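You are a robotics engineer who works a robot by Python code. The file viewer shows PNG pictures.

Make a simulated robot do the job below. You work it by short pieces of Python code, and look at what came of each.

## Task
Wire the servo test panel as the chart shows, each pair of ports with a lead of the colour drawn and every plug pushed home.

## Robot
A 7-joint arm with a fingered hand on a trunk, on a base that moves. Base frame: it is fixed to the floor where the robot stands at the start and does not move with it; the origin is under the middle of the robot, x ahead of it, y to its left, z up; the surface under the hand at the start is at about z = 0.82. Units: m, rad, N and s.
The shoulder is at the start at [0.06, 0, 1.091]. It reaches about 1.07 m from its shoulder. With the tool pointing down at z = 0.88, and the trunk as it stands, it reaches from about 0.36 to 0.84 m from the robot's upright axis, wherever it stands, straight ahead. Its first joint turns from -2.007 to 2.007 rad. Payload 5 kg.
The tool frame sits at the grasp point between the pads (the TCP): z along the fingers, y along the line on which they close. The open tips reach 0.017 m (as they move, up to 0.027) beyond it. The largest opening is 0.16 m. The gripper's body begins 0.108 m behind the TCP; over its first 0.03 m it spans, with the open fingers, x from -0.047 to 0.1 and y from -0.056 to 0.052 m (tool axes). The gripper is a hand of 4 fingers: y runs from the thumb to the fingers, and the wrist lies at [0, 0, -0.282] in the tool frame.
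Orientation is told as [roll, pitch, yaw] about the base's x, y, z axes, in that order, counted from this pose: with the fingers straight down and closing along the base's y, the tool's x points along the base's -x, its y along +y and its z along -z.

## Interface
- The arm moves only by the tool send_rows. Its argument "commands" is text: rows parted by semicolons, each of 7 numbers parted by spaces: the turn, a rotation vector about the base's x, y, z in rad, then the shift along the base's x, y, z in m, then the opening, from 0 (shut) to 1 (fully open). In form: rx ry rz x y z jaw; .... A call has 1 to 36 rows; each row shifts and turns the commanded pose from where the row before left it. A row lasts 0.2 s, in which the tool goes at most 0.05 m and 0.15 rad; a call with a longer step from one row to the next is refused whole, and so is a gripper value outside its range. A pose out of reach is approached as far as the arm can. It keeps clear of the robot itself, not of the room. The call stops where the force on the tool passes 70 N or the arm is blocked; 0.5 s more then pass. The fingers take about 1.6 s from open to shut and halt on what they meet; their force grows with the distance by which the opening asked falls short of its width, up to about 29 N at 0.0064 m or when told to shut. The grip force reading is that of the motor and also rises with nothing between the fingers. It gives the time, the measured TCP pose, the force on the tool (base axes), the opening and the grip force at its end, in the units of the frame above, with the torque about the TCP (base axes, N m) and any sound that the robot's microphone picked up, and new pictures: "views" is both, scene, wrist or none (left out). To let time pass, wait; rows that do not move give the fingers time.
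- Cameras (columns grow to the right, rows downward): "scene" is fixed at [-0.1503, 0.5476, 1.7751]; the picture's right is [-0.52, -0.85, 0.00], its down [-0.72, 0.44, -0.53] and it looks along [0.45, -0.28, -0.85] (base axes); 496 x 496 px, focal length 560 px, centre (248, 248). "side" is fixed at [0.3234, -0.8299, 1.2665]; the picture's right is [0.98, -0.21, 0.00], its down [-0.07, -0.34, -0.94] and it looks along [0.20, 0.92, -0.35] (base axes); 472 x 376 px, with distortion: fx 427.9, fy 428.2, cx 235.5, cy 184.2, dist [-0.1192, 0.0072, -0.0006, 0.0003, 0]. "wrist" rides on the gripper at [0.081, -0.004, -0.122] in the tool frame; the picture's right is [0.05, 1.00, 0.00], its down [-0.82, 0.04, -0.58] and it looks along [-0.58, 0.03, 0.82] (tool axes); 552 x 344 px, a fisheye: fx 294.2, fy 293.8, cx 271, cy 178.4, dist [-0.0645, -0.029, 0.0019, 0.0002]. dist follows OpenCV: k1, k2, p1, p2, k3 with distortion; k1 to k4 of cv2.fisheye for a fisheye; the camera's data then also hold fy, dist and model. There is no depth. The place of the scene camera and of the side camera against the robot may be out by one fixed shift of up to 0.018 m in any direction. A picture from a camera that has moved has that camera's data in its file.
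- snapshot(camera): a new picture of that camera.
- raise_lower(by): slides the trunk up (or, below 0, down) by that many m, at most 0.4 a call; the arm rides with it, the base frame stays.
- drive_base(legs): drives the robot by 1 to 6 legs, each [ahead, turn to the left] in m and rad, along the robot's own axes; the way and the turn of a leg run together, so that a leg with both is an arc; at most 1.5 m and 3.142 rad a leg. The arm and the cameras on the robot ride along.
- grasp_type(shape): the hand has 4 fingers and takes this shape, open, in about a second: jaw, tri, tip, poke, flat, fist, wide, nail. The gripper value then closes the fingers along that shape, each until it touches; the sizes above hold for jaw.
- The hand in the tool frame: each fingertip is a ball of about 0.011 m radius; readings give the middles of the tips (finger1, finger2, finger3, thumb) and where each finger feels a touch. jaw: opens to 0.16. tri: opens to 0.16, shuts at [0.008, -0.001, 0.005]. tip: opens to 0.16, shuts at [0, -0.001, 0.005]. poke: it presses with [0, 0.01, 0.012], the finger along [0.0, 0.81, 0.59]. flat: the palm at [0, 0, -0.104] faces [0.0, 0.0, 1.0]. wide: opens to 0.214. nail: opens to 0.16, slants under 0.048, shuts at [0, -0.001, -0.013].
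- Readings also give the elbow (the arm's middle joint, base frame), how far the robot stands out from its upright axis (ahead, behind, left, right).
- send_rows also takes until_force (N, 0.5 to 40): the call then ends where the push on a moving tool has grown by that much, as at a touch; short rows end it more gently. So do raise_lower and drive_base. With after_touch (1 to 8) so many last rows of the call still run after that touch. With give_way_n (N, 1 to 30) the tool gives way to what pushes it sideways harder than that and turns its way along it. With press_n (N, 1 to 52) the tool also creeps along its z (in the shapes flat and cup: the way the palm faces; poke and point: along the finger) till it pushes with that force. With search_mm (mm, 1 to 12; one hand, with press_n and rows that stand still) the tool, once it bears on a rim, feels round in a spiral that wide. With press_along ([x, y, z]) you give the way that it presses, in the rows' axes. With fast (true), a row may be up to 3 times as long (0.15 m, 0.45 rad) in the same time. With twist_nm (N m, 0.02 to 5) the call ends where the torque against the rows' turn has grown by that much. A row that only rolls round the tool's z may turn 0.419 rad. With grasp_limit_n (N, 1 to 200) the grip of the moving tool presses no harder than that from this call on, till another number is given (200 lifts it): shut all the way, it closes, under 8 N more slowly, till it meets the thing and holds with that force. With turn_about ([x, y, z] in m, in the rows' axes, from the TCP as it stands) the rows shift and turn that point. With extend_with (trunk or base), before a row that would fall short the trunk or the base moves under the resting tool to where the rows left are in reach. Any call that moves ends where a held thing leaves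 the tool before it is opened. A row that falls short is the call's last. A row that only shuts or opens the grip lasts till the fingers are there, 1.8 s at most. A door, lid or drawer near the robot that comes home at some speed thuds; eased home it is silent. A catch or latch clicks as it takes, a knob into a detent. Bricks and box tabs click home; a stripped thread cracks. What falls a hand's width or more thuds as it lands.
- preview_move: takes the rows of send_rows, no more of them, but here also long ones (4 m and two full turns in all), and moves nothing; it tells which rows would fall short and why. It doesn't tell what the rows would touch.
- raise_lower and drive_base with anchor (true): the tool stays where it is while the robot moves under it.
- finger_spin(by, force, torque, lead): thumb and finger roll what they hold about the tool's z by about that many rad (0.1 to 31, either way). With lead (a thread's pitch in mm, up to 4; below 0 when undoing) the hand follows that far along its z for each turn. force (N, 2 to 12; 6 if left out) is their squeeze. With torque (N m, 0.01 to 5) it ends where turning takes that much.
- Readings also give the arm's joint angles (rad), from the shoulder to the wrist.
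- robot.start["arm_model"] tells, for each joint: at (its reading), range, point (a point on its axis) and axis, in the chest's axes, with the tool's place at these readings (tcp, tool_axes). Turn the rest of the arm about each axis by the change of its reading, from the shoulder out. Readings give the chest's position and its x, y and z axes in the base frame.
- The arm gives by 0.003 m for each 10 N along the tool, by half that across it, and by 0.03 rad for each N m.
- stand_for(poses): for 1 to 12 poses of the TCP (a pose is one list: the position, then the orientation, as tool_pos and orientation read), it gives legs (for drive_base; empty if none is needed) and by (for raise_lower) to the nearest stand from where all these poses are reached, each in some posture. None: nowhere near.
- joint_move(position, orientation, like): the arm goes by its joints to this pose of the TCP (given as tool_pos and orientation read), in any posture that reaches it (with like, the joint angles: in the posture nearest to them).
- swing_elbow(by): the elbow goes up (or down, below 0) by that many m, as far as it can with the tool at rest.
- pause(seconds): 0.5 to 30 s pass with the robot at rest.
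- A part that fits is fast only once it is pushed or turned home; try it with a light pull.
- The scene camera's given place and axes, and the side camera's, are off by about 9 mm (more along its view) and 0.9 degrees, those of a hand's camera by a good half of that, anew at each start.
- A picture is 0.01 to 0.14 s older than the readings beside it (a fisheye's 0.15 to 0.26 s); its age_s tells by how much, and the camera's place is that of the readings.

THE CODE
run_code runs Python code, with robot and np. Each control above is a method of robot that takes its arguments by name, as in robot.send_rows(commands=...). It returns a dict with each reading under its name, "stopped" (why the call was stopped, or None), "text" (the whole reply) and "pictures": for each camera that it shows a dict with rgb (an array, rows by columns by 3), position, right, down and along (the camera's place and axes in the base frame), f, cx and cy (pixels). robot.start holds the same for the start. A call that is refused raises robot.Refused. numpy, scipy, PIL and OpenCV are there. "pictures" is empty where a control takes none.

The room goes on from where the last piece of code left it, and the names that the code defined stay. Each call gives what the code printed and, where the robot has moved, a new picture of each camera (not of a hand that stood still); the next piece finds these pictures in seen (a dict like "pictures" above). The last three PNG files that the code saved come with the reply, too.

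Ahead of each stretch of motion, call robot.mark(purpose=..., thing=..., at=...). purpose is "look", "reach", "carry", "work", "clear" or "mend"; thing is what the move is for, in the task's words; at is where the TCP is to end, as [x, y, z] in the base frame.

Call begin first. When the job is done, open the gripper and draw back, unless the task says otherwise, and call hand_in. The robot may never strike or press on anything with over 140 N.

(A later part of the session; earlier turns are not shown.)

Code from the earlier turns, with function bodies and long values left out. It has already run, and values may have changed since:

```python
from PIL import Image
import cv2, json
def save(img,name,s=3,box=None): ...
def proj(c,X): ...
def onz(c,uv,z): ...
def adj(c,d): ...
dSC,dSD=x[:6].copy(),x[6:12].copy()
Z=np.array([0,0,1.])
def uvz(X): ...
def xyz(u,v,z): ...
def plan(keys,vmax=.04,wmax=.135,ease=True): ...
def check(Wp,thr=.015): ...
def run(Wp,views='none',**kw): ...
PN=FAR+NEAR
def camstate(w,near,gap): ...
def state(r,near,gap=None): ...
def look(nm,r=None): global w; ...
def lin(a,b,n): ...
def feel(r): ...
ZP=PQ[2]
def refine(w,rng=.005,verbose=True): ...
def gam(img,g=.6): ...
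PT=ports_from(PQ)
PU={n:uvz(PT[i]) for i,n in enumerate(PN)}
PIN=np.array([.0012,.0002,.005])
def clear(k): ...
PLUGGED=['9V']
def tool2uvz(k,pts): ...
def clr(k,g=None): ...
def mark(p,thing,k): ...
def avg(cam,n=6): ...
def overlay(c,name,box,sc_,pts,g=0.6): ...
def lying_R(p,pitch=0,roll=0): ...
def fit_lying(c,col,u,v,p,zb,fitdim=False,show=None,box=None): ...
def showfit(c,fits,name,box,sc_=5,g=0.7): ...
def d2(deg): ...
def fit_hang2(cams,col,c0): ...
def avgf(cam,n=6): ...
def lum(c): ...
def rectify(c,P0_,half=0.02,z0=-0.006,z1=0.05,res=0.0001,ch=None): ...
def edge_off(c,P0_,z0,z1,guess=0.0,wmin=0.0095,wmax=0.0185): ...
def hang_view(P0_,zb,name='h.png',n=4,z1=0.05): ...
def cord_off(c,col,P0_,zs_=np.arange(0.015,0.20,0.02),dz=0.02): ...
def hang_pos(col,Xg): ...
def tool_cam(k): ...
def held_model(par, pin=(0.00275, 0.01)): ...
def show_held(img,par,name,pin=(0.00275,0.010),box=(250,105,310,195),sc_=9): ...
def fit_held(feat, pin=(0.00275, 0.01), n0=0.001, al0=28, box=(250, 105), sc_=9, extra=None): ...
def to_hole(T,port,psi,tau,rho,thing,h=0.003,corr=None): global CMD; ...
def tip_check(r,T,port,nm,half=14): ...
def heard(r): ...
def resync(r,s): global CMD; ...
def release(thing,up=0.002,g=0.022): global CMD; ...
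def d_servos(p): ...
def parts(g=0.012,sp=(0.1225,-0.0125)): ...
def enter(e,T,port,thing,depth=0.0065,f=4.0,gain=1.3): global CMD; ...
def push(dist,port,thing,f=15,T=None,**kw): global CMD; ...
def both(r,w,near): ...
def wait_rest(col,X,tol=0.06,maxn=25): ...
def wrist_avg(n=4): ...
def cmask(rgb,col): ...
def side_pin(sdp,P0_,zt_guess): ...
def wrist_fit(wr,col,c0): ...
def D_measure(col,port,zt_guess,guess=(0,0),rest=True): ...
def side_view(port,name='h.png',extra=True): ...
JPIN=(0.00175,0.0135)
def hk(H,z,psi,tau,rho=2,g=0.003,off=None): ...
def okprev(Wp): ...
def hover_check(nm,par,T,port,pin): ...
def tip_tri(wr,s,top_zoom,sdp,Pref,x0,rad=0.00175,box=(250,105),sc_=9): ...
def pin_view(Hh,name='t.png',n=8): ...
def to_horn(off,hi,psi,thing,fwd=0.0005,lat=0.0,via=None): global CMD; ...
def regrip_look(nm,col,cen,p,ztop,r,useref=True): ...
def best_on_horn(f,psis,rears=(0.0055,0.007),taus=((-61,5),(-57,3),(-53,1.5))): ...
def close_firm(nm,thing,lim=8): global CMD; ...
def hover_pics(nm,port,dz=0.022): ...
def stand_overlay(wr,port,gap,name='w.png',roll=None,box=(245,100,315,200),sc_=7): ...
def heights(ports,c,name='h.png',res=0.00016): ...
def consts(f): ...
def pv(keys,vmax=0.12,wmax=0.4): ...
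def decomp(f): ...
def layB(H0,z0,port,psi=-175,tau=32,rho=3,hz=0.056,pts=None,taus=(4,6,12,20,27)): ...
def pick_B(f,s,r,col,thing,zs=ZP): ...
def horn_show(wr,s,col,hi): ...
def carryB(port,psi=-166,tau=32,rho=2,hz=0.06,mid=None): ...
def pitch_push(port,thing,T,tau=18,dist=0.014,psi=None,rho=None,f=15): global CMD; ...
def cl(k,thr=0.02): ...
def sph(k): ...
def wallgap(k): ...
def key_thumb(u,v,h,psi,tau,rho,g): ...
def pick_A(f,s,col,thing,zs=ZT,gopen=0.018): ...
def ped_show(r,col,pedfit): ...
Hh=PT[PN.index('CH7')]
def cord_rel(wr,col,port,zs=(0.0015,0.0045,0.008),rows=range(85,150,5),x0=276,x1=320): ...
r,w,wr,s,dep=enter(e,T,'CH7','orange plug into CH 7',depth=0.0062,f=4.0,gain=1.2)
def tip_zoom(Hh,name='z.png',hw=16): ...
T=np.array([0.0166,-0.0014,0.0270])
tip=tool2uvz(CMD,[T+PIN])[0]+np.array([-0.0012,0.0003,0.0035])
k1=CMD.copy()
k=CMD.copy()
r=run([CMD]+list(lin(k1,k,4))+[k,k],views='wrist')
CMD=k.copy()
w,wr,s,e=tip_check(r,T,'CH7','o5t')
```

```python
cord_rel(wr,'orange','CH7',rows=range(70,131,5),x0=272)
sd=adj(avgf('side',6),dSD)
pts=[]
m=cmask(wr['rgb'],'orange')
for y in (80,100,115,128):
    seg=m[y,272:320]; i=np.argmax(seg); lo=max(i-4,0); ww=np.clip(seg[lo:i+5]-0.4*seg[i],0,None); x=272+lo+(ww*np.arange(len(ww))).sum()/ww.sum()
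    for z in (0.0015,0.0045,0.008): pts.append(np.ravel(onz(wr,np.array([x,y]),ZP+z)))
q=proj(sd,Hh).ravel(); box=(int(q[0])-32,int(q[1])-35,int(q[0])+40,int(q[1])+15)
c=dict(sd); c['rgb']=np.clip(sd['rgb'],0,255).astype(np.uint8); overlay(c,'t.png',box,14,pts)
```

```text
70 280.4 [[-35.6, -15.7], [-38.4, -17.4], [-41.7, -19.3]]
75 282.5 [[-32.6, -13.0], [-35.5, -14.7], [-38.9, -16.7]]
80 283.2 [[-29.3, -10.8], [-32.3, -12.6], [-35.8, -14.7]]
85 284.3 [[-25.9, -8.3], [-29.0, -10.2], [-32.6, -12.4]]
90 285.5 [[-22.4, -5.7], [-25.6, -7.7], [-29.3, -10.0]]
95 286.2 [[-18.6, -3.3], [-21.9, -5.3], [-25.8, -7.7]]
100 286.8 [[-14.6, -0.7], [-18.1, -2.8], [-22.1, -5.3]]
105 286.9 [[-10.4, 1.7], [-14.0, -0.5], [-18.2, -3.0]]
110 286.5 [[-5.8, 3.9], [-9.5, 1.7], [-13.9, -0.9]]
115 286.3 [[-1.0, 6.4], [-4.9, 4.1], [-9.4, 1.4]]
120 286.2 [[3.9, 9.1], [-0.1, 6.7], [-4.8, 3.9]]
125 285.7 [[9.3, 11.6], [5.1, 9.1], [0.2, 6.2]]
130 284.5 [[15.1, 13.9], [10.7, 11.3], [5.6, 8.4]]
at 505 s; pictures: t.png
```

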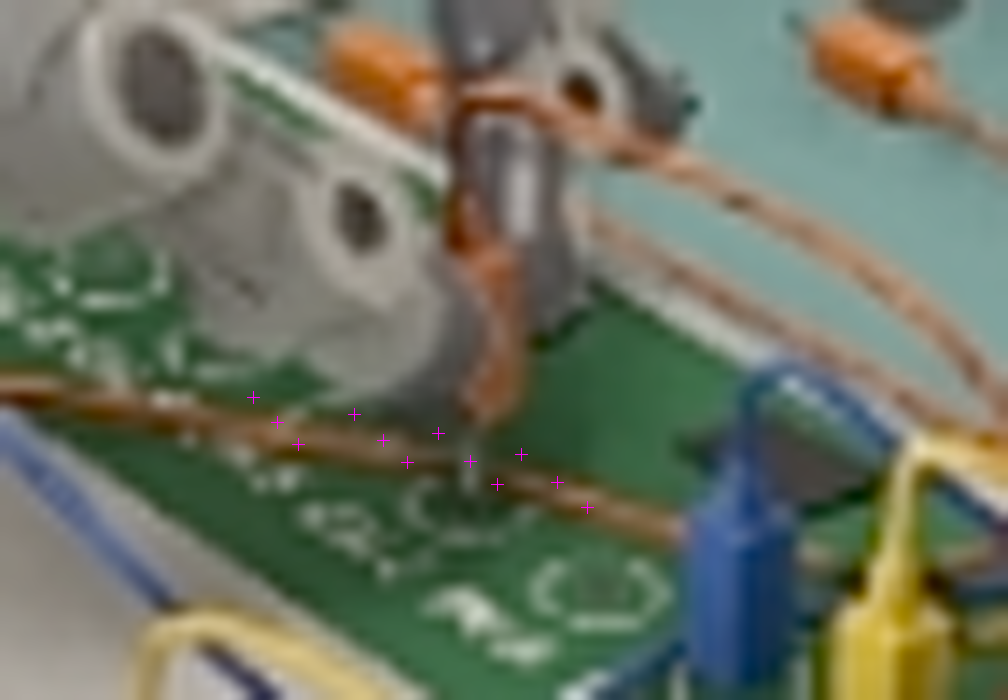

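```python
k0=CMD.copy()
ka=k0.copy(); ka[2]-=0.0006; ka[:2]+=0.003*d2(118)
kb=k0.copy(); kb[2]-=0.0006; kb[:2]+=0.017*d2(118)
kc_=k0.copy(); kc_[2]+=0.0005; kc_[:2]-=0.0004*d2(118)
mark('work','orange cord beside CH 7',kb)
r=run([k0]+list(lin(ka,kb,3))+[kb]+list(lin(kb,kc_,3))[1:]+[kc_,kc_],views='wrist'); CMD=kc_.copy(); feel(r)
w,wr,s,e=tip_check(r,T,'CH7','o5t'); print(state(r,CMD[3]),CMD)
tip_zoom(Hh)
cord_rel(wr,'orange','CH7',rows=range(100,131,5),x0=272)
```

```text
t=507.5 uvz=[0.0201 0.0521 0.8973] F(uvz)=[-0.1  0.  -0.4] gap=0.0078 gf=8.2 q=[-1.49  0.38 -0.44  2.23 -0.96  0.69  0.39] stop=None
['moment: [0.02, 0.04, -0.02]', 'fingertips: [[0.0295, 0.0951, 0.005], [0.0003, 0.0123, 0.0059], [-0.0302, 0.0992, 0.003], [0.0, -0.0157, 0.003]]', 'touch: [-, [0.0006, 0.0072, 0.0042], -, [0.0, -0.0051, 0.0046]]', "joints allow a turn about the tool's z of: [2.793, -3.491]"]
rings ['CH5', 'CH6', 'CH7', 'INA', 'GRIPPER', 'SWITCH', 'ENCODER', 'LAMP'] d [-0.2 -0.7 -0.   1.6 -3.3 -0.1] rms 0.19
state [   0.0224    0.0532    0.8932 -156.5127   33.0378    3.1962    0.005 ] tip err mm [-0.1  0.   5.1]
[   0.0215    0.0532    0.8925 -156.5743   33.0527    2.9786    0.0078] [   0.0206    0.0522    0.8911 -156.       33.        3.2302    0.005 ]
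hole px [296 192] side axis [0.59 0.8 ] 18 px/mm centre col 864
100 285.0 [[-12.2, -0.6], [-15.7, -2.7], [-19.8, -5.1]]
105 284.8 [[-7.8, 1.7], [-11.4, -0.5], [-15.6, -3.0]]
110 285.4 [[-3.4, 4.5], [-7.2, 2.2], [-11.5, -0.4]]
115 285.2 [[1.4, 7.0], [-2.5, 4.7], [-7.0, 2.0]]
120 285.1 [[6.5, 9.6], [2.4, 7.3], [-2.3, 4.5]]
125 284.5 [[11.9, 12.1], [7.7, 9.7], [2.8, 6.8]]
130 284.8 [[17.4, 15.3], [13.1, 12.8], [8.0, 9.8]]
at 509 s; pictures: scene, wrist, side, t.png, z.png
```

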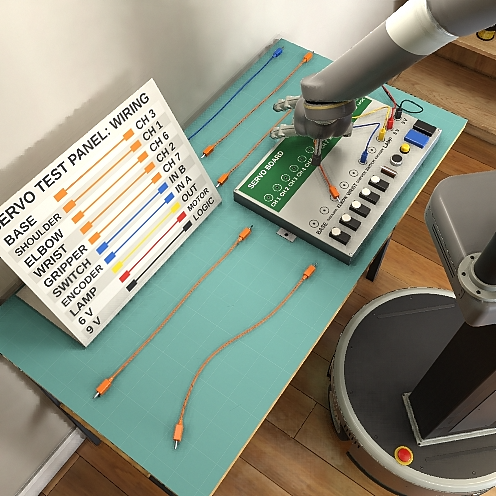

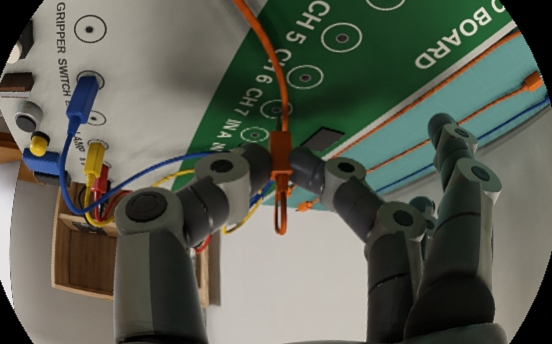

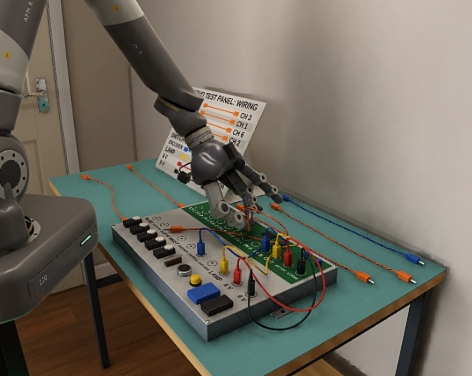

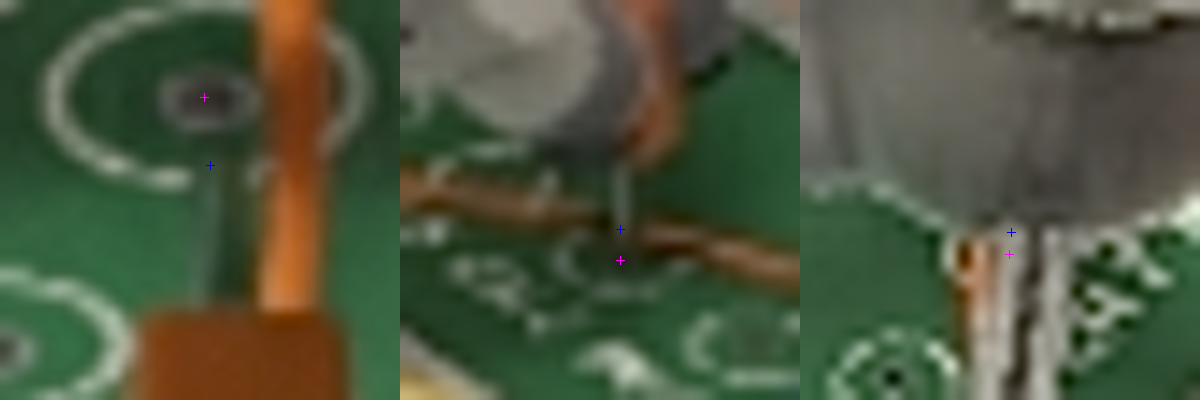

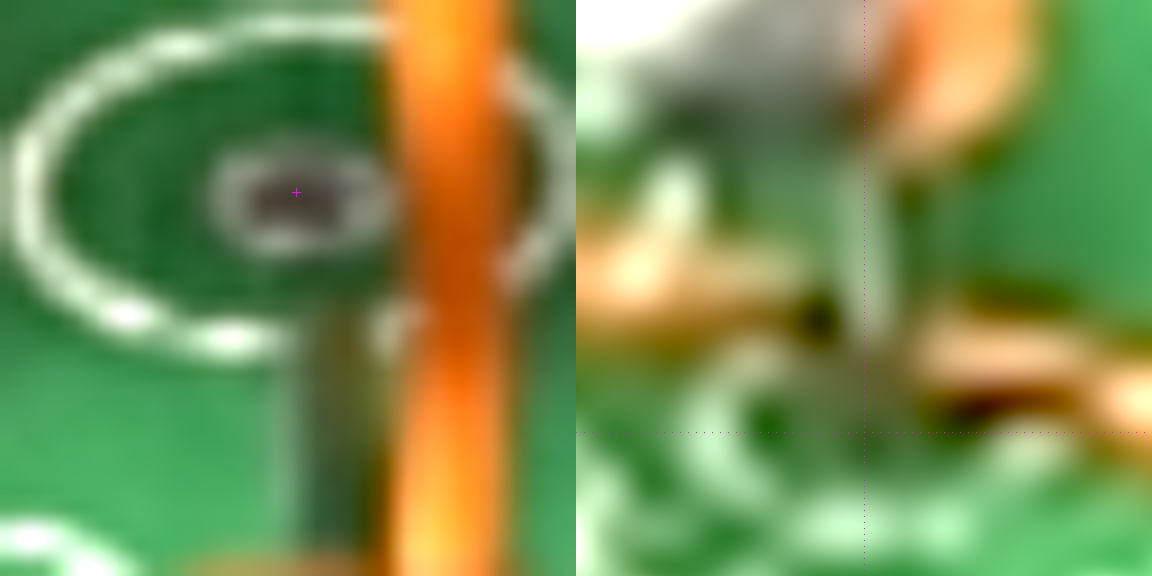

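```python
def enter2(e,T,port,thing,depth=0.0062,f=4.0,gain=1.1):
    global CMD
    k1=CMD.copy(); k1[:2]-=gain*e[:2]; k1[2]-=max(e[2]-0.0035,0)
    k2=k1.copy(); k2[2]=CMD[2]-e[2]-depth
    n=int(np.ceil((k1[2]-k2[2])/0.0013))
    wait=[k1,k1] if np.linalg.norm(e[:2])>0.0003 else []
    mark('work',thing,k2)
    r=run([CMD]+wait+list(lin(k1,k2,n)),until_force=f,views='none')
    w=look('in_'+port); wr,ob=refine(w); s=camstate(wr,CMD[3],CMD[6])
    tz=tool2uvz(s,[T+PIN])[0][2]-ZP
    CMD=k2.copy()
    if r['stopped']: resync(r,s)
    print('tip depth mm',round(-tz*1000,1),heard(r)); feel(r)
    overlay(wr,'w.png',(235,80,335,190),7,[PT[PN.index(port)]],0.6)
    return r,w,wr,s,-tz
r,w,wr,s,dep=enter2(np.array([0.0003,0.00095,0.0046]),T,'CH7','orange plug into CH 7',depth=0.0062)
print(CMD,s,state(r,CMD[3]))
```

```text
t=511.8 uvz=[0.0201 0.0496 0.8871] F(uvz)=[0.1 0.5 1.3] gap=0.0072 gf=7.6 q=[-1.49  0.4  -0.44  2.24 -0.97  0.66  0.42] stop=None
rings ['CH5', 'CH6', 'CH7', 'GRIPPER', 'SWITCH', 'LAMP'] d [-0.2 -0.7  0.8  0.7 -2.4  1.5] rms 0.13
tip depth mm 5.8 []
['moment: [-0.02, 0.02, 0.02]', 'fingertips: [[0.0295, 0.0951, 0.005], [0.0003, 0.0123, 0.0059], [-0.0302, 0.0992, 0.003], [0.0, -0.0157, 0.003]]', 'touch: [-, [-0.0005, 0.0069, 0.0057], -, [-0.0004, -0.0047, 0.0039]]', "joints allow a turn about the tool's z of: [2.618, -3.491]"]
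[   0.0202    0.0511    0.8803 -156.       33.        3.2302    0.005 ] [   0.0222    0.0515    0.8823 -156.532    33.155     3.1516    0.005 ] [   0.0215    0.0507    0.8823 -156.5743   33.0527    2.9786    0.0072]
at 512 s; pictures: scene, wrist, side, w.png
```

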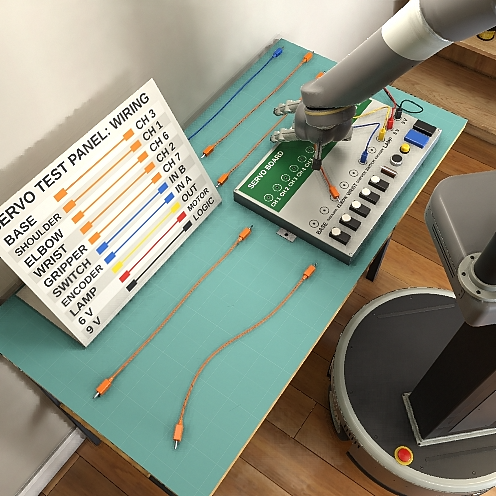

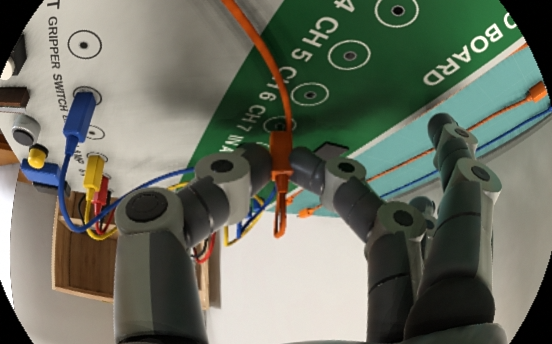

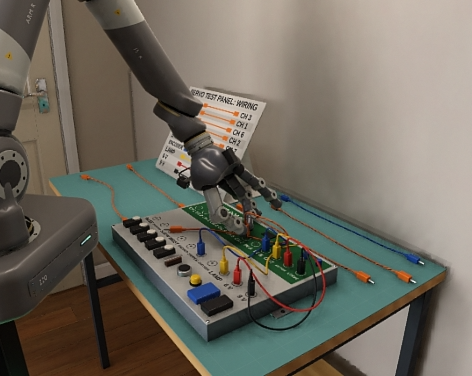

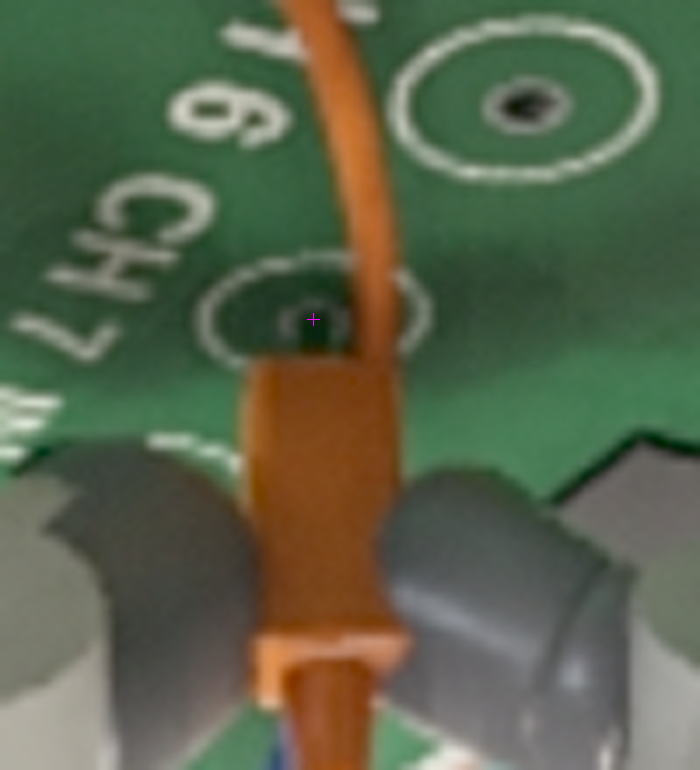

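```python
def turn_about_axis(k0,T,psi,tau=None,rho=None):
    tip=tool2uvz(k0,[T+PIN])[0]; off=k0[:2]-tip[:2]
    a=np.radians(psi-k0[3]); Rm=np.array([[np.cos(a),-np.sin(a)],[np.sin(a),np.cos(a)]])
    k=k0.copy(); k[3]=psi; k[:2]=tip[:2]+Rm@off
    if tau is not None: k[4]=tau
    if rho is not None: k[5]=rho
    return k
k=turn_about_axis(CMD,T+np.array([0,0.0008,0]),-203,tau=25,rho=4); print(k-CMD)
kk=k.copy(); kk[2]=ZP+0.018; check([k,kk])
Wp=list(lin(CMD,k,8))+[k]
if okprev(Wp):
    mark('work','orange plug into CH 7',k)
    r=run(Wp,views='wrist'); CMD=k.copy(); feel(r)
    w=look('o5y',r); wr,ob=refine(w); s=camstate(wr,CMD[3],CMD[6]); print(s)
    overlay(wr,'w.png',(225,70,345,190),6,[Hh],0.6)
```

```text
[ -0.001    0.0006   0.     -47.      -8.       0.7698   0.    ]
rows 1 tight: {'fing/panel': (9, 1), 'thumb/panel': (7, 1)}
every row is in reach
t=513.9 uvz=[0.0198 0.0515 0.8853] F(uvz)=[0.1 0.6 0.2] gap=0.0072 gf=8.3 q=[-1.31  0.53 -0.38  1.92 -0.55  1.08  0.48] stop=None
['moment: [-0.02, -0.02, -0.04]', 'fingertips: [[0.0295, 0.0951, 0.005], [0.0003, 0.0123, 0.0059], [-0.0302, 0.0992, 0.003], [0.0, -0.0157, 0.003]]', 'touch: [-, [0.0006, 0.0074, 0.0062], -, [0.0002, -0.0051, 0.0035]]', "joints allow a turn about the tool's z of: [3.142, -3.665]"]
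rings ['CH5', 'CH6', 'WRIST', 'GRIPPER', 'SWITCH'] d [-2.  -0.2  0.5 -0.9 -4.   2.7] rms 0.16
[   0.0214    0.052     0.8818 -203.2507   24.9906    4.0674    0.005 ]
at 514 s; pictures: scene, wrist, side, w.png
```

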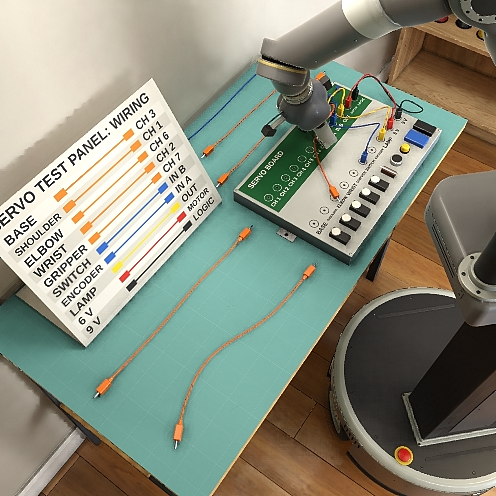

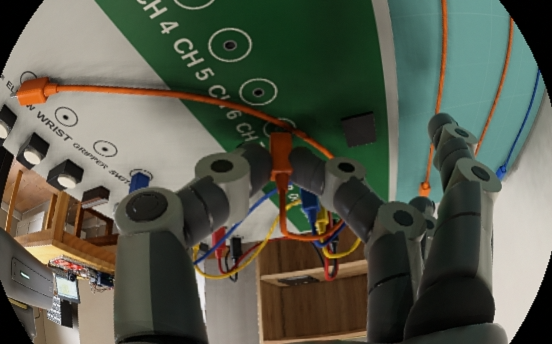

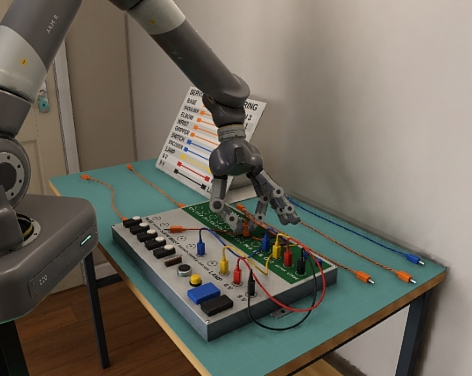

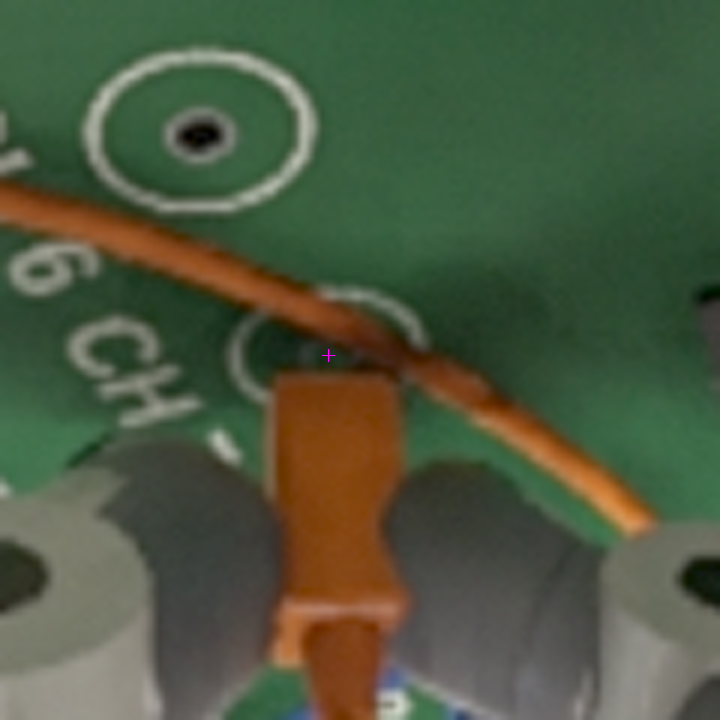

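```python
pts=[]
for zx,zy in [(50,210),(200,255),(300,300),(370,338),(440,378),(540,440),(630,515)]:
    px=np.array([zx/6+225-0.5,zy/6+70-0.5])
    P=[np.ravel(onz(wr,px,ZP+z)) for z in (0.0015,0.0035,0.006)]; pts+=P
    print([np.round((uvz(p_)-PU['CH7'])[:2]*1000,1).tolist() for p_ in P])
sd=adj(avgf('side',6),dSD)
q=proj(sd,Hh).ravel(); box=(int(q[0])-32,int(q[1])-35,int(q[0])+40,int(q[1])+15)
c=dict(sd); c['rgb']=np.clip(sd['rgb'],0,255).astype(np.uint8); overlay(c,'t.png',box,14,pts)
stand_overlay(wr,'CH7',0.0075,'w.png')
save(gam(wr['rgb'],0.8),'p.png',4,(200,90,400,260))
```

```text
[[-31.4, -14.8], [-33.2, -13.9], [-35.5, -12.7]]
[[-20.4, -5.2], [-22.4, -4.5], [-25.0, -3.5]]
[[-10.8, 0.8], [-13.0, 1.5], [-15.8, 2.3]]
[[-2.8, 5.1], [-5.1, 5.7], [-8.1, 6.4]]
[[6.0, 9.5], [3.5, 10.1], [0.3, 10.7]]
[[20.4, 16.4], [17.6, 16.8], [14.1, 17.3]]
[[38.7, 22.7], [35.6, 23.0], [31.7, 23.3]]
at 514 s; pictures: t.png, w.png, p.png
```

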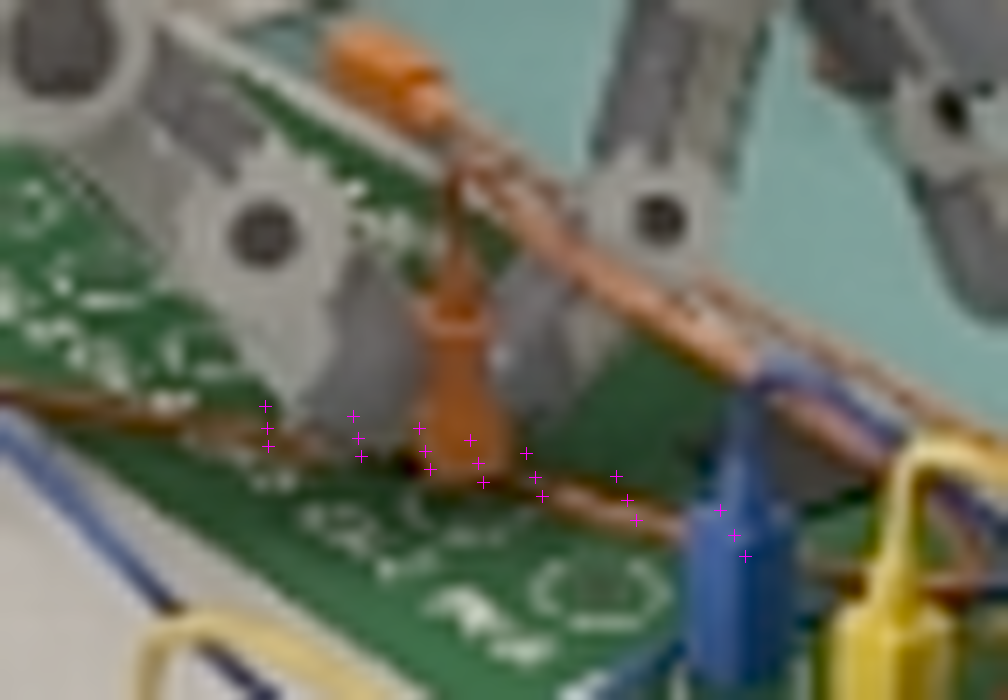

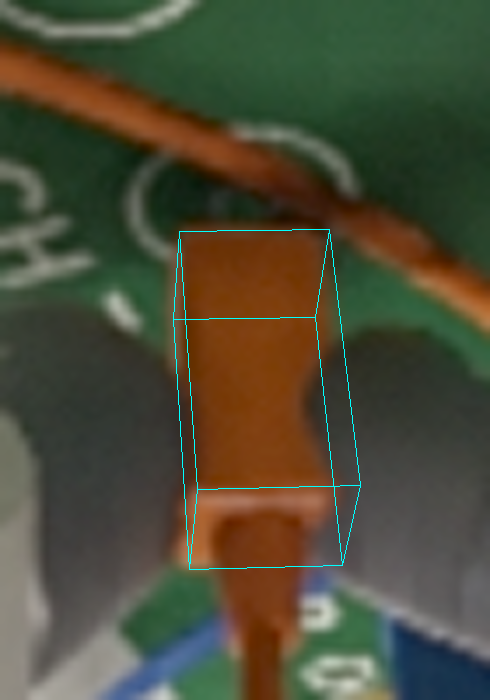

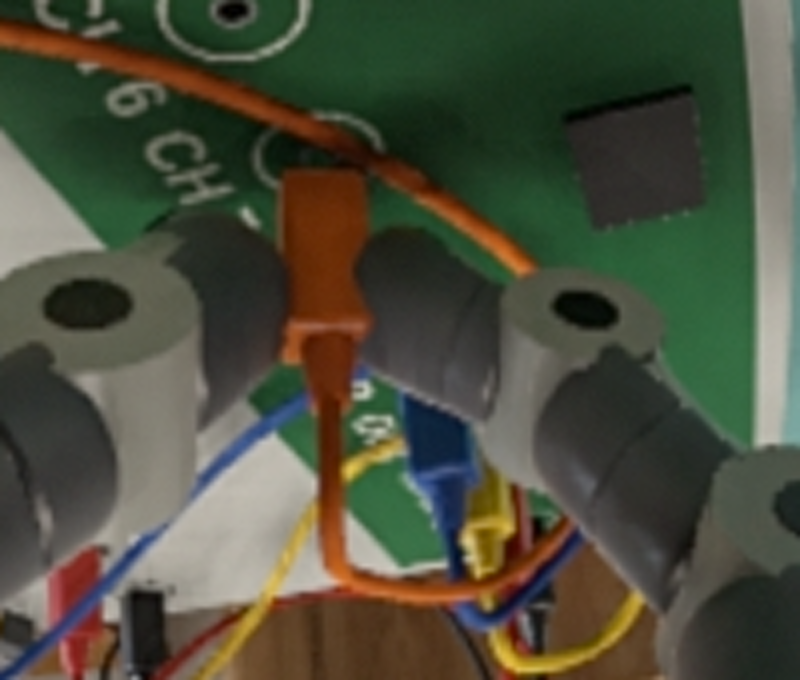

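```python
g=CMD[6]
k0=CMD.copy()
k1=turn_about_axis(k0,T+np.array([0,0.0008,0]),-190,tau=28,rho=3.5); k1[2]+=0.002
k2=k1.copy(); k2[2]+=0.012; k2[3]=-187
pu=PU['CH7']
kh=np.array([pu[0]-0.001,pu[1],ZP+0.056,-172,32,2.5,g])
ks=[k2,np.array([0.012,0.046,ZP+0.085,-182,28,3,g]),np.array([0.012,0.02,ZP+0.165,-182,22,2,g]),np.array([0.045,-0.012,ZP+0.15,-182,24,2,g]),np.array([0.04,0.008,ZP+0.095,-178,30,2,g]),kh]
Wp=list(lin(k0,k1,3))+list(lin(k1,k2,3))[1:]+list(plan(ks,vmax=0.022,wmax=0.1))[1:]+[kh]
check(Wp); ok=okprev(Wp); print(ok)
if ok:
    mark('mend','orange lead to CH 7',kh)
    r=run(Wp,views='wrist',grasp_limit_n=8); CMD=kh.copy(); feel(r)
    w,wr,s,sdp=hover_pics('o5h2','CH7')
```

```text
rows 23 tight: {'thumb/panel': (13, 0)}
every row is in reach
True
t=519.0 uvz=[0.0208 0.0546 0.9176] F(uvz)=[ 0.2  0.3 -0.2] gap=0.0062 gf=6.5 q=[-1.41  0.4  -0.38  2.08 -0.84  0.94  0.33] stop=None
['moment: [-0.02, 0.0, 0.0]', 'fingertips: [[0.0295, 0.0951, 0.005], [0.0003, 0.0123, 0.0059], [-0.0302, 0.0992, 0.003], [0.0, -0.0157, 0.003]]', 'touch: [-, [0.0, 0.0068, 0.0063], -, [0.0009, -0.0052, 0.0045]]', "joints allow a turn about the tool's z of: [2.967, -3.491]"]
rings ['CH6', 'CH7', 'INA', 'GRIPPER', 'SWITCH', 'ENCODER', 'LAMP'] d [-1.  -1.1  0.8  0.9 -0.9  0.3] rms 0.09
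[   0.024     0.0542    0.9145 -172.2191   31.9675    2.5863    0.005 ] [   0.0224    0.0552    0.9127 -172.3474   31.9485    2.5287    0.0062]
side axis [0.59 0.8 ] centre col 740 12.5 px/mm; z=0 at row 735
at 519 s; pictures: scene, wrist, side, w.png
```

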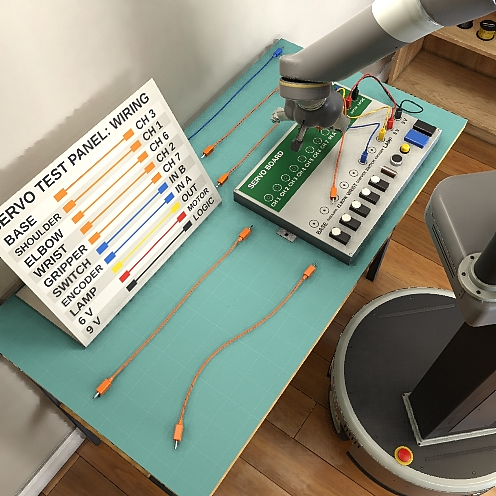

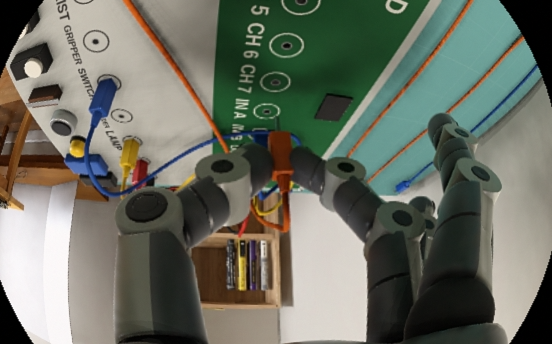

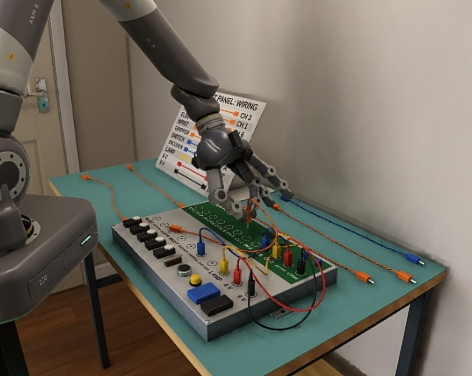

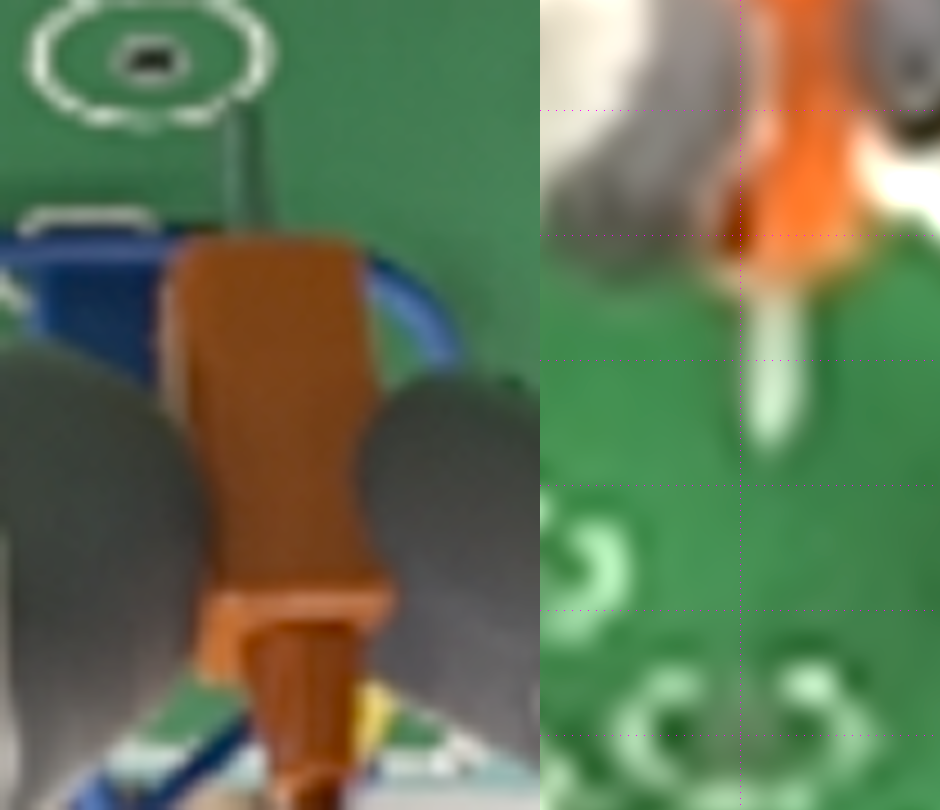

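```python
par,T1=fit_held(dict(tip=(243,98),fl=(182,238),fr=(358,238),rl=(203,588),rr=(394,590)),pin=JPIN,n0=0.001,al0=32)
print(tool2uvz(s,[T1+PIN])[0]-PU['CH7'])
T2=tip_tri(wr,s,(243,98),sdp,Hh+Z*0.023,0.0023)
T=(T1+T2)/2
tau=float(np.clip(par[3],29,34)); rho=float(np.clip(-par[4],1.5,5))
r=to_hole(T,'CH7',-168,tau,rho,'orange plug to CH 7',corr=np.array([-0.0018,-0.0003,-0.0005]))
w,wr,s,e=tip_check(r,T,'CH7','o5t'); print(state(r,CMD[3]),CMD)
tip_zoom(Hh)
```

```text
par [ 2.5  0.6  6.2 32.7 -4.7  4.4] sd [0.5 0.1 0.9 0.7 0.3 1.3] tip [ 0.0163 -0.0015  0.0275] res [ 0.4  0.2 -0.4 -0.9 -0.1  0.2  0.4  0.7 -0.3 -0.4  0.1  0.1  0.6]
[0.0017 0.0004 0.026 ]
tip [0.0259 0.0546 0.8818] rel ref [2.9 0.7 2.3] T [ 0.0156 -0.0014  0.0287] len 32.7 ang 28.6
t=520.3 uvz=[0.0189 0.0511 0.8963] F(uvz)=[ 0.2  0.1 -0.3] gap=0.0063 gf=6.1 q=[-1.44  0.42 -0.39  2.15 -0.9   0.81  0.45] stop=None
rings ['CH5', 'CH6', 'CH7', 'INA', 'GRIPPER', 'SWITCH', 'ENCODER', 'LAMP'] d [-1.1  0.1  0.9  0.4 -1.1  1.5] rms 0.16
state [   0.0219    0.0525    0.8933 -168.0957   32.9095    4.7146    0.005 ] tip err mm [0.4 0.3 4.5]
[   0.0204    0.052     0.8915 -168.2512   32.8362    4.6257    0.0063] [   0.0198    0.052     0.8913 -168.       32.7289    4.6955    0.005 ]
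hole px [288 182] side axis [0.59 0.8 ] 18 px/mm centre col 864
at 520 s; pictures: scene, wrist, side, t.png, z.png
```

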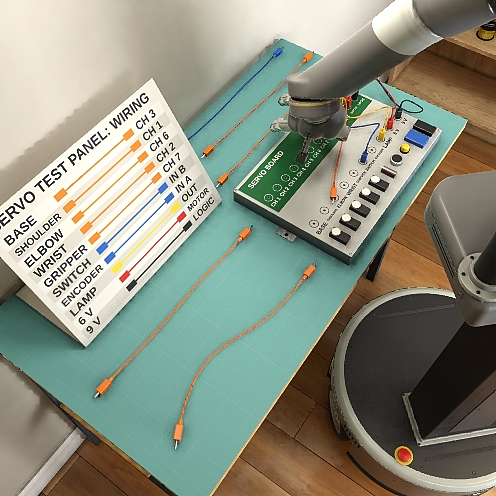

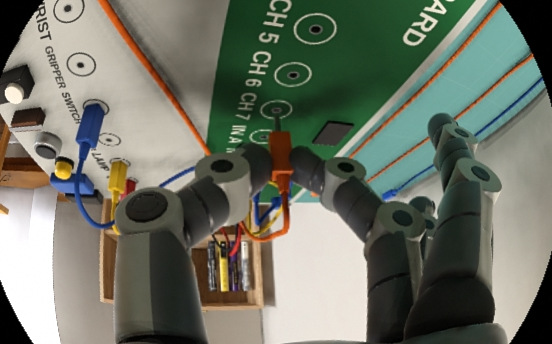

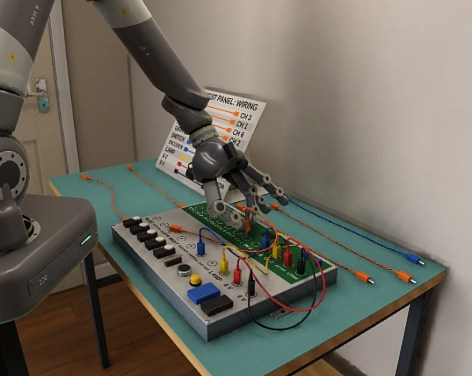

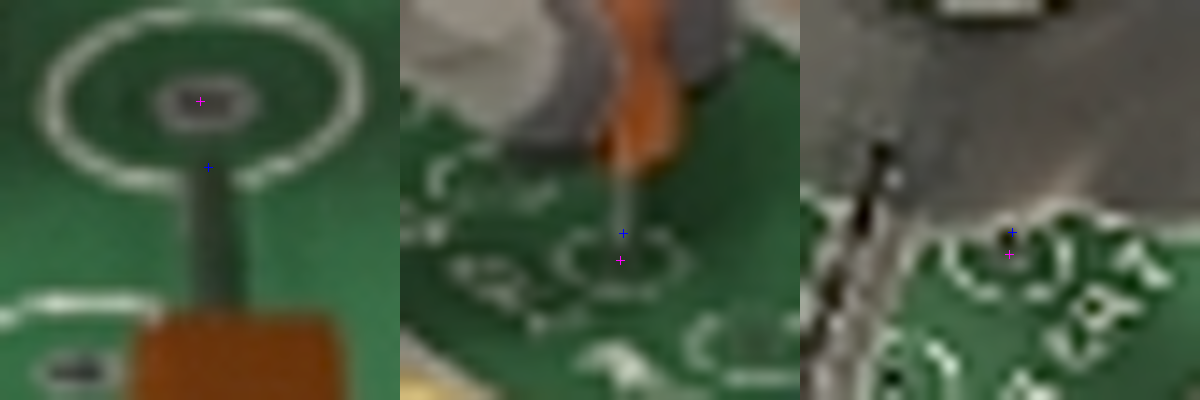

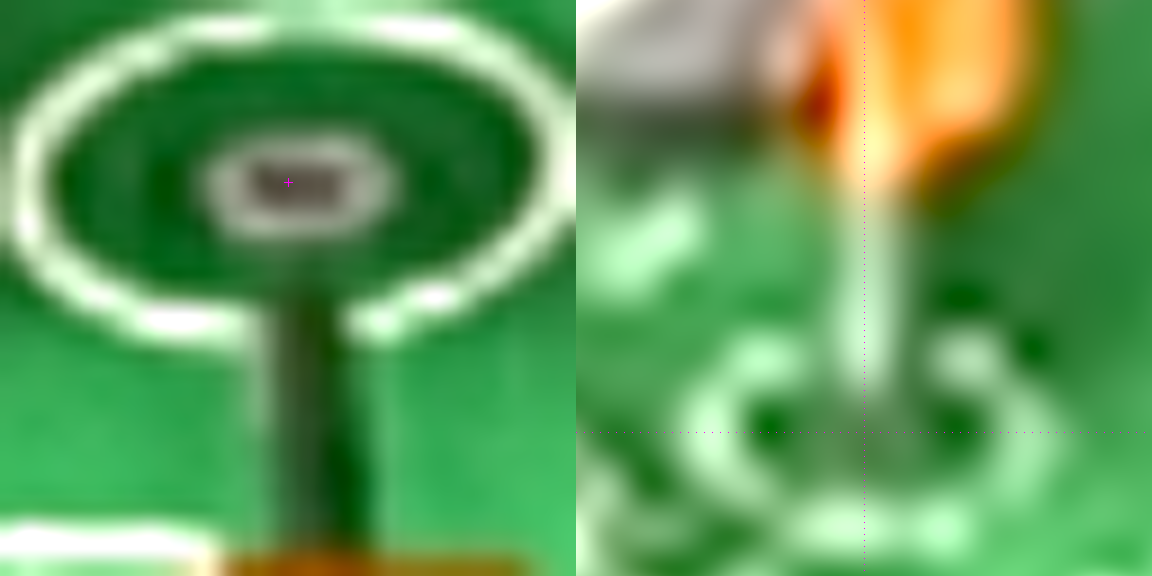

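```python
r,w,wr,s,dep=enter2(np.array([0.0002,0.0,0.003]),T,'CH7','orange plug into CH 7',depth=0.0062)
if not r['stopped'] and dep>0.003:
    k=CMD.copy(); k[6]=0.002
    kk=k.copy(); kk[2]=ZP+0.018; check([k,kk])
    r=run([CMD,k],grasp_limit_n=12); CMD=k.copy()
    r,w,wr,s=push(0.0145,'CH7','orange plug into CH 7',15,T,grasp_limit_n=16)
    stand_overlay(wr,'CH7',0.001,'t.png')
    print(CMD)
```

```text
t=522.4 uvz=[0.0192 0.0518 0.8895] F(uvz)=[-0.   0.7  2.4] gap=0.0064 gf=6.4 q=[-1.44  0.43 -0.39  2.15 -0.9   0.8   0.47] stop=None
rings ['CH5', 'CH6', 'CH7', 'WRIST', 'GRIPPER', 'SWITCH', 'ENCODER'] d [-1.4 -0.5  1.1 -0.5 -3.6  1.9] rms 0.15
tip depth mm 2.7 []
['moment: [-0.05, 0.01, -0.02]', 'fingertips: [[0.0295, 0.0951, 0.005], [0.0003, 0.0123, 0.0059], [-0.0302, 0.0992, 0.003], [0.0, -0.0157, 0.003]]', 'touch: [-, [-0.0002, 0.0072, 0.0063], -, [0.0006, -0.0054, 0.0038]]', "joints allow a turn about the tool's z of: [2.793, -3.665]"]
at 522 s; pictures: scene, wrist, side, w.png
```

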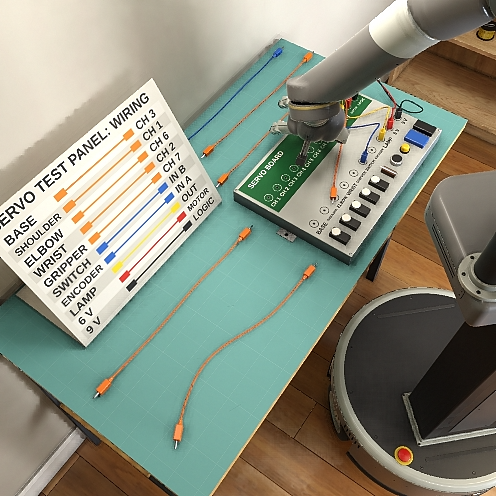

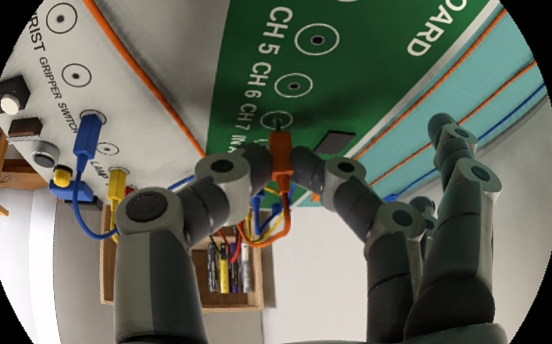

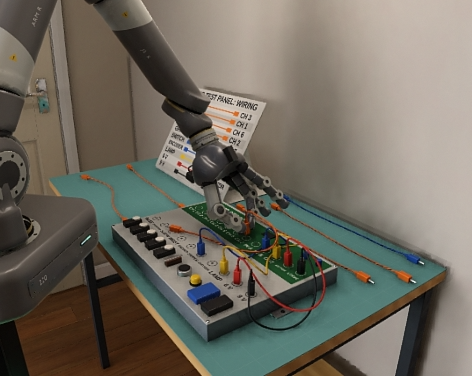

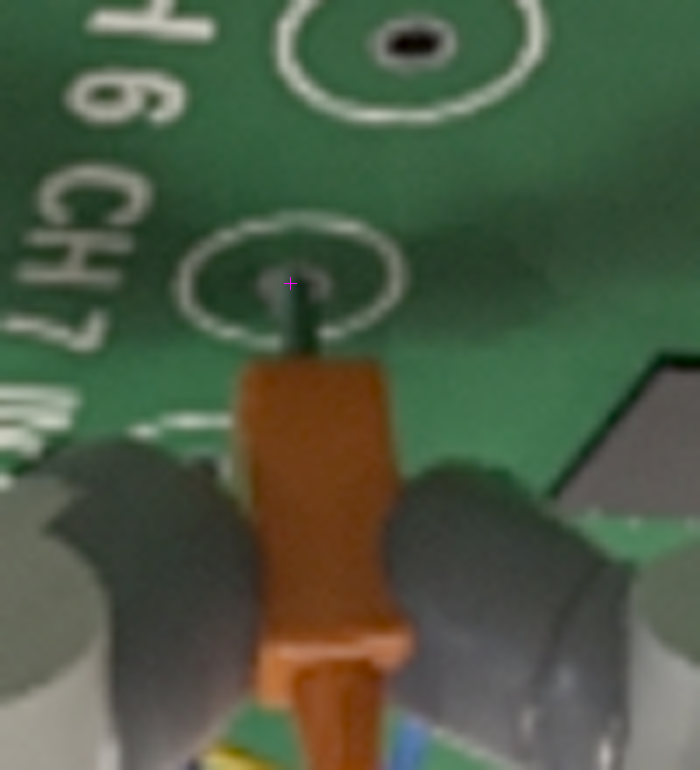

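```python
k=CMD.copy(); k[6]=0.001
kk=k.copy(); kk[2]=ZP+0.018; check([k,kk])
mark('work','orange plug into CH 7',kk)
r=run([CMD,k],grasp_limit_n=14); CMD=k.copy()
r,w,wr,s=push(0.0155,'CH7','orange plug into CH 7',15,T,grasp_limit_n=15)
stand_overlay(wr,'CH7',0.001,'t.png')
print(CMD)
```

```text
rows 1 tight: {'fing/panel': (10, 1), 'thumb/panel': (7, 1), 'sp1/panel': (8, 1)}
t=523.1 uvz=[0.0191 0.0517 0.8893] F(uvz)=[0.  0.3 1.1] gap=0.0060 gf=13.9 q=[-1.44  0.43 -0.39  2.15 -0.9   0.79  0.47] stop=None
t=525.8 uvz=[0.0199 0.0504 0.8783] F(uvz)=[ 1.9 -1.7 15.9] gap=0.0063 gf=15.2 q=[-1.44  0.46 -0.39  2.16 -0.91  0.76  0.51] stop=None
['moment: [-0.04, 0.0, 0.01]', 'fingertips: [[0.03, 0.094, 0.0031], [0.0003, 0.0123, 0.0059], [-0.0296, 0.095, 0.005], [0.0009, -0.0133, 0.0024]]', 'touch: [-, [0.0, 0.0076, 0.0049], -, [-0.0002, -0.0042, 0.0035]]', "joints allow a turn about the tool's z of: [2.793, -3.665]"]
rings ['CH5', 'CH6', 'WRIST', 'GRIPPER', 'SWITCH', 'ENCODER'] d [-1.7 -0.   0.7 -0.4 -2.   1.1] rms 0.17
['heard: snap'] pinch h mm 17.6 cmd-act -7.5 tip depth 14.7
[   0.0196    0.052     0.8666 -168.       32.7289    4.6955    0.001 ]
at 526 s; pictures: scene, wrist, side, w.png, t.png
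```

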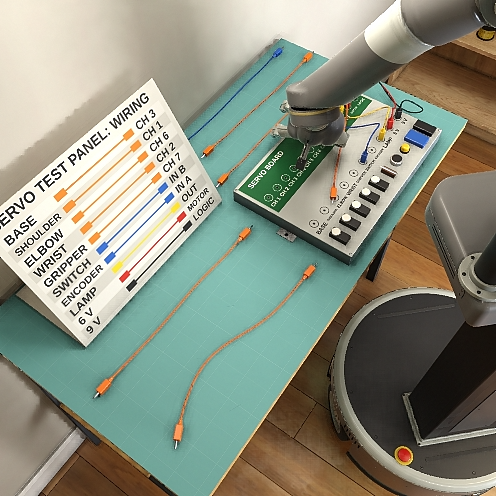

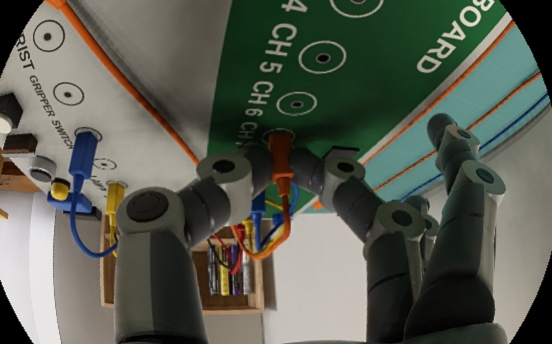

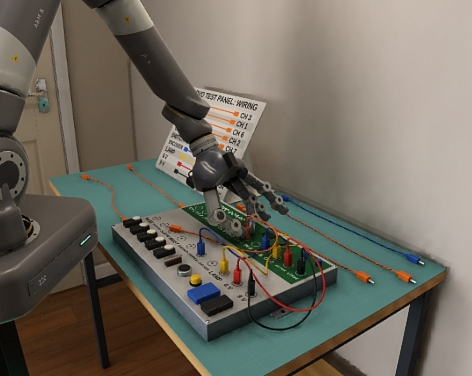

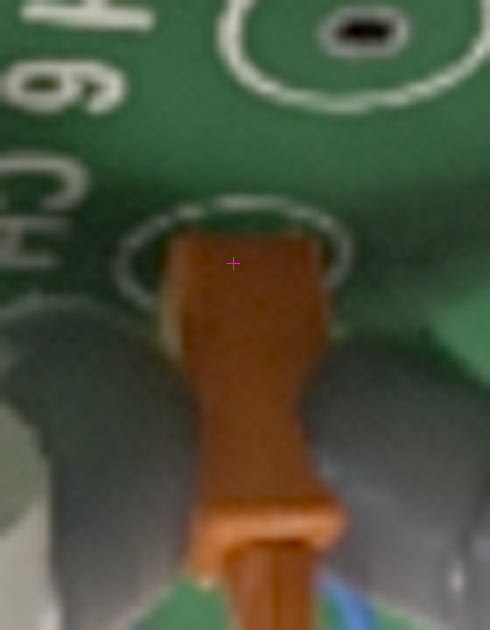

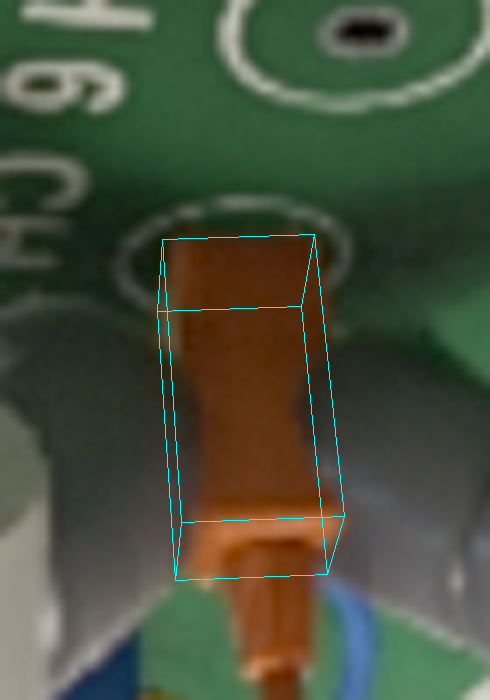

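```python
PLUGGED.append('CH7')
def goto_B(kc,col,g0,thing,via,hz=0.05):
    global CMD
    scp=adj(avg('scene',4),dSC)
    fB,er=fit_lying(scp,col,*g0,ZP); print(fB,er)
    p=fB[2]+360*round((CMD[3]-fB[2])/360)
    kp=np.array([fB[0],fB[1],ZP+0.0135,p,0,-1,0.019]); print(clr(kp),cl(kp,0.012))
    kh=np.array([fB[0],fB[1],ZP+hz,p,0,-1,0.022])
    Wp=plan([CMD.copy(),kc]+via+[kh],vmax=0.03,wmax=0.13)
    check(Wp); ok=okprev(Wp)
    if not ok or er>0.25: return None
    mark('reach',thing,kh)
    r=run(list(Wp)+[kh],views='wrist'); CMD=kh.copy(); feel(r)
    w=look('B',r); wr,ob=refine(w); s=camstate(wr,CMD[3],CMD[6]); print(s,state(r,CMD[3]))
    f,er=fit_lying(wr,col,fB[0],fB[1],fB[2],ZP); print(f,er)
    showfit(wr,[[xyz(f[0],f[1],ZP+0.006),lying_R(f[2])]],'w.png',(190,60,370,205),4)
    return r,f,s
kc=release('orange plug in CH 7',up=0.0075,g=0.022)
out=goto_B(kc,'orange',(-0.087,-0.066,-150),'orange lead for GRIPPER, second plug',[np.array([-0.025,0.025,ZP+0.068,-163,18,2,0.022])])
```

```text
t=527.5 uvz=[0.0202 0.0514 0.8802] F(uvz)=[-0.3 -1.1  0.5] gap=0.0222 gf=0.1 q=[-1.44  0.45 -0.39  2.16 -0.91  0.77  0.5 ] stop=None
[  -0.0897   -0.0536 -152.6933    0.024     0.012 ] 0.12279410224346818
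{'th': (4.8, 0), 'fi': (2.7, 0), 'nail': (0.0, 0), 'sp': (17.9, 0)} {'fing/panel': 3, 'thumb/panel': 4}
rows 9 tight: {'fing/panel': (10, 0), 'fing/CH7': (1, 0), 'thumb/panel': (6, 0), 'thumb/CH7': (7, 0)}
every row is in reach
t=529.7 uvz=[-0.0863 -0.0534  0.9126] F(uvz)=[ 0.4  0.2 -0.2] gap=0.0222 gf=0.0 q=[-1.16  0.14 -0.12  2.3  -0.21  0.84 -0.45] stop=None
['moment: [0.0, -0.02, 0.01]', 'fingertips: [[0.0303, 0.1187, -0.01], [0.0005, 0.0216, 0.0065], [-0.0294, 0.1241, -0.0153], [-0.0001, -0.0232, 0.0042]]', "joints allow a turn about the tool's z of: [3.665, -2.618]"]
rings ['CH1', 'CH2', 'CH3', 'CH6', 'CH7', 'INA', 'SHOULDER'] d [ 1.3 -0.5  1.5 -0.9 -3.1  0.5] rms 0.09
[  -0.0859   -0.0515    0.9104 -153.192     0.5518   -0.9631    0.022 ] [  -0.0874   -0.0538    0.9076 -153.2459    0.3438   -1.0313    0.0222]
[  -0.0914   -0.0544 -152.5657    0.024     0.012 ] 0.09192955873633328
at 530 s; pictures: scene, wrist, side, w.png
```

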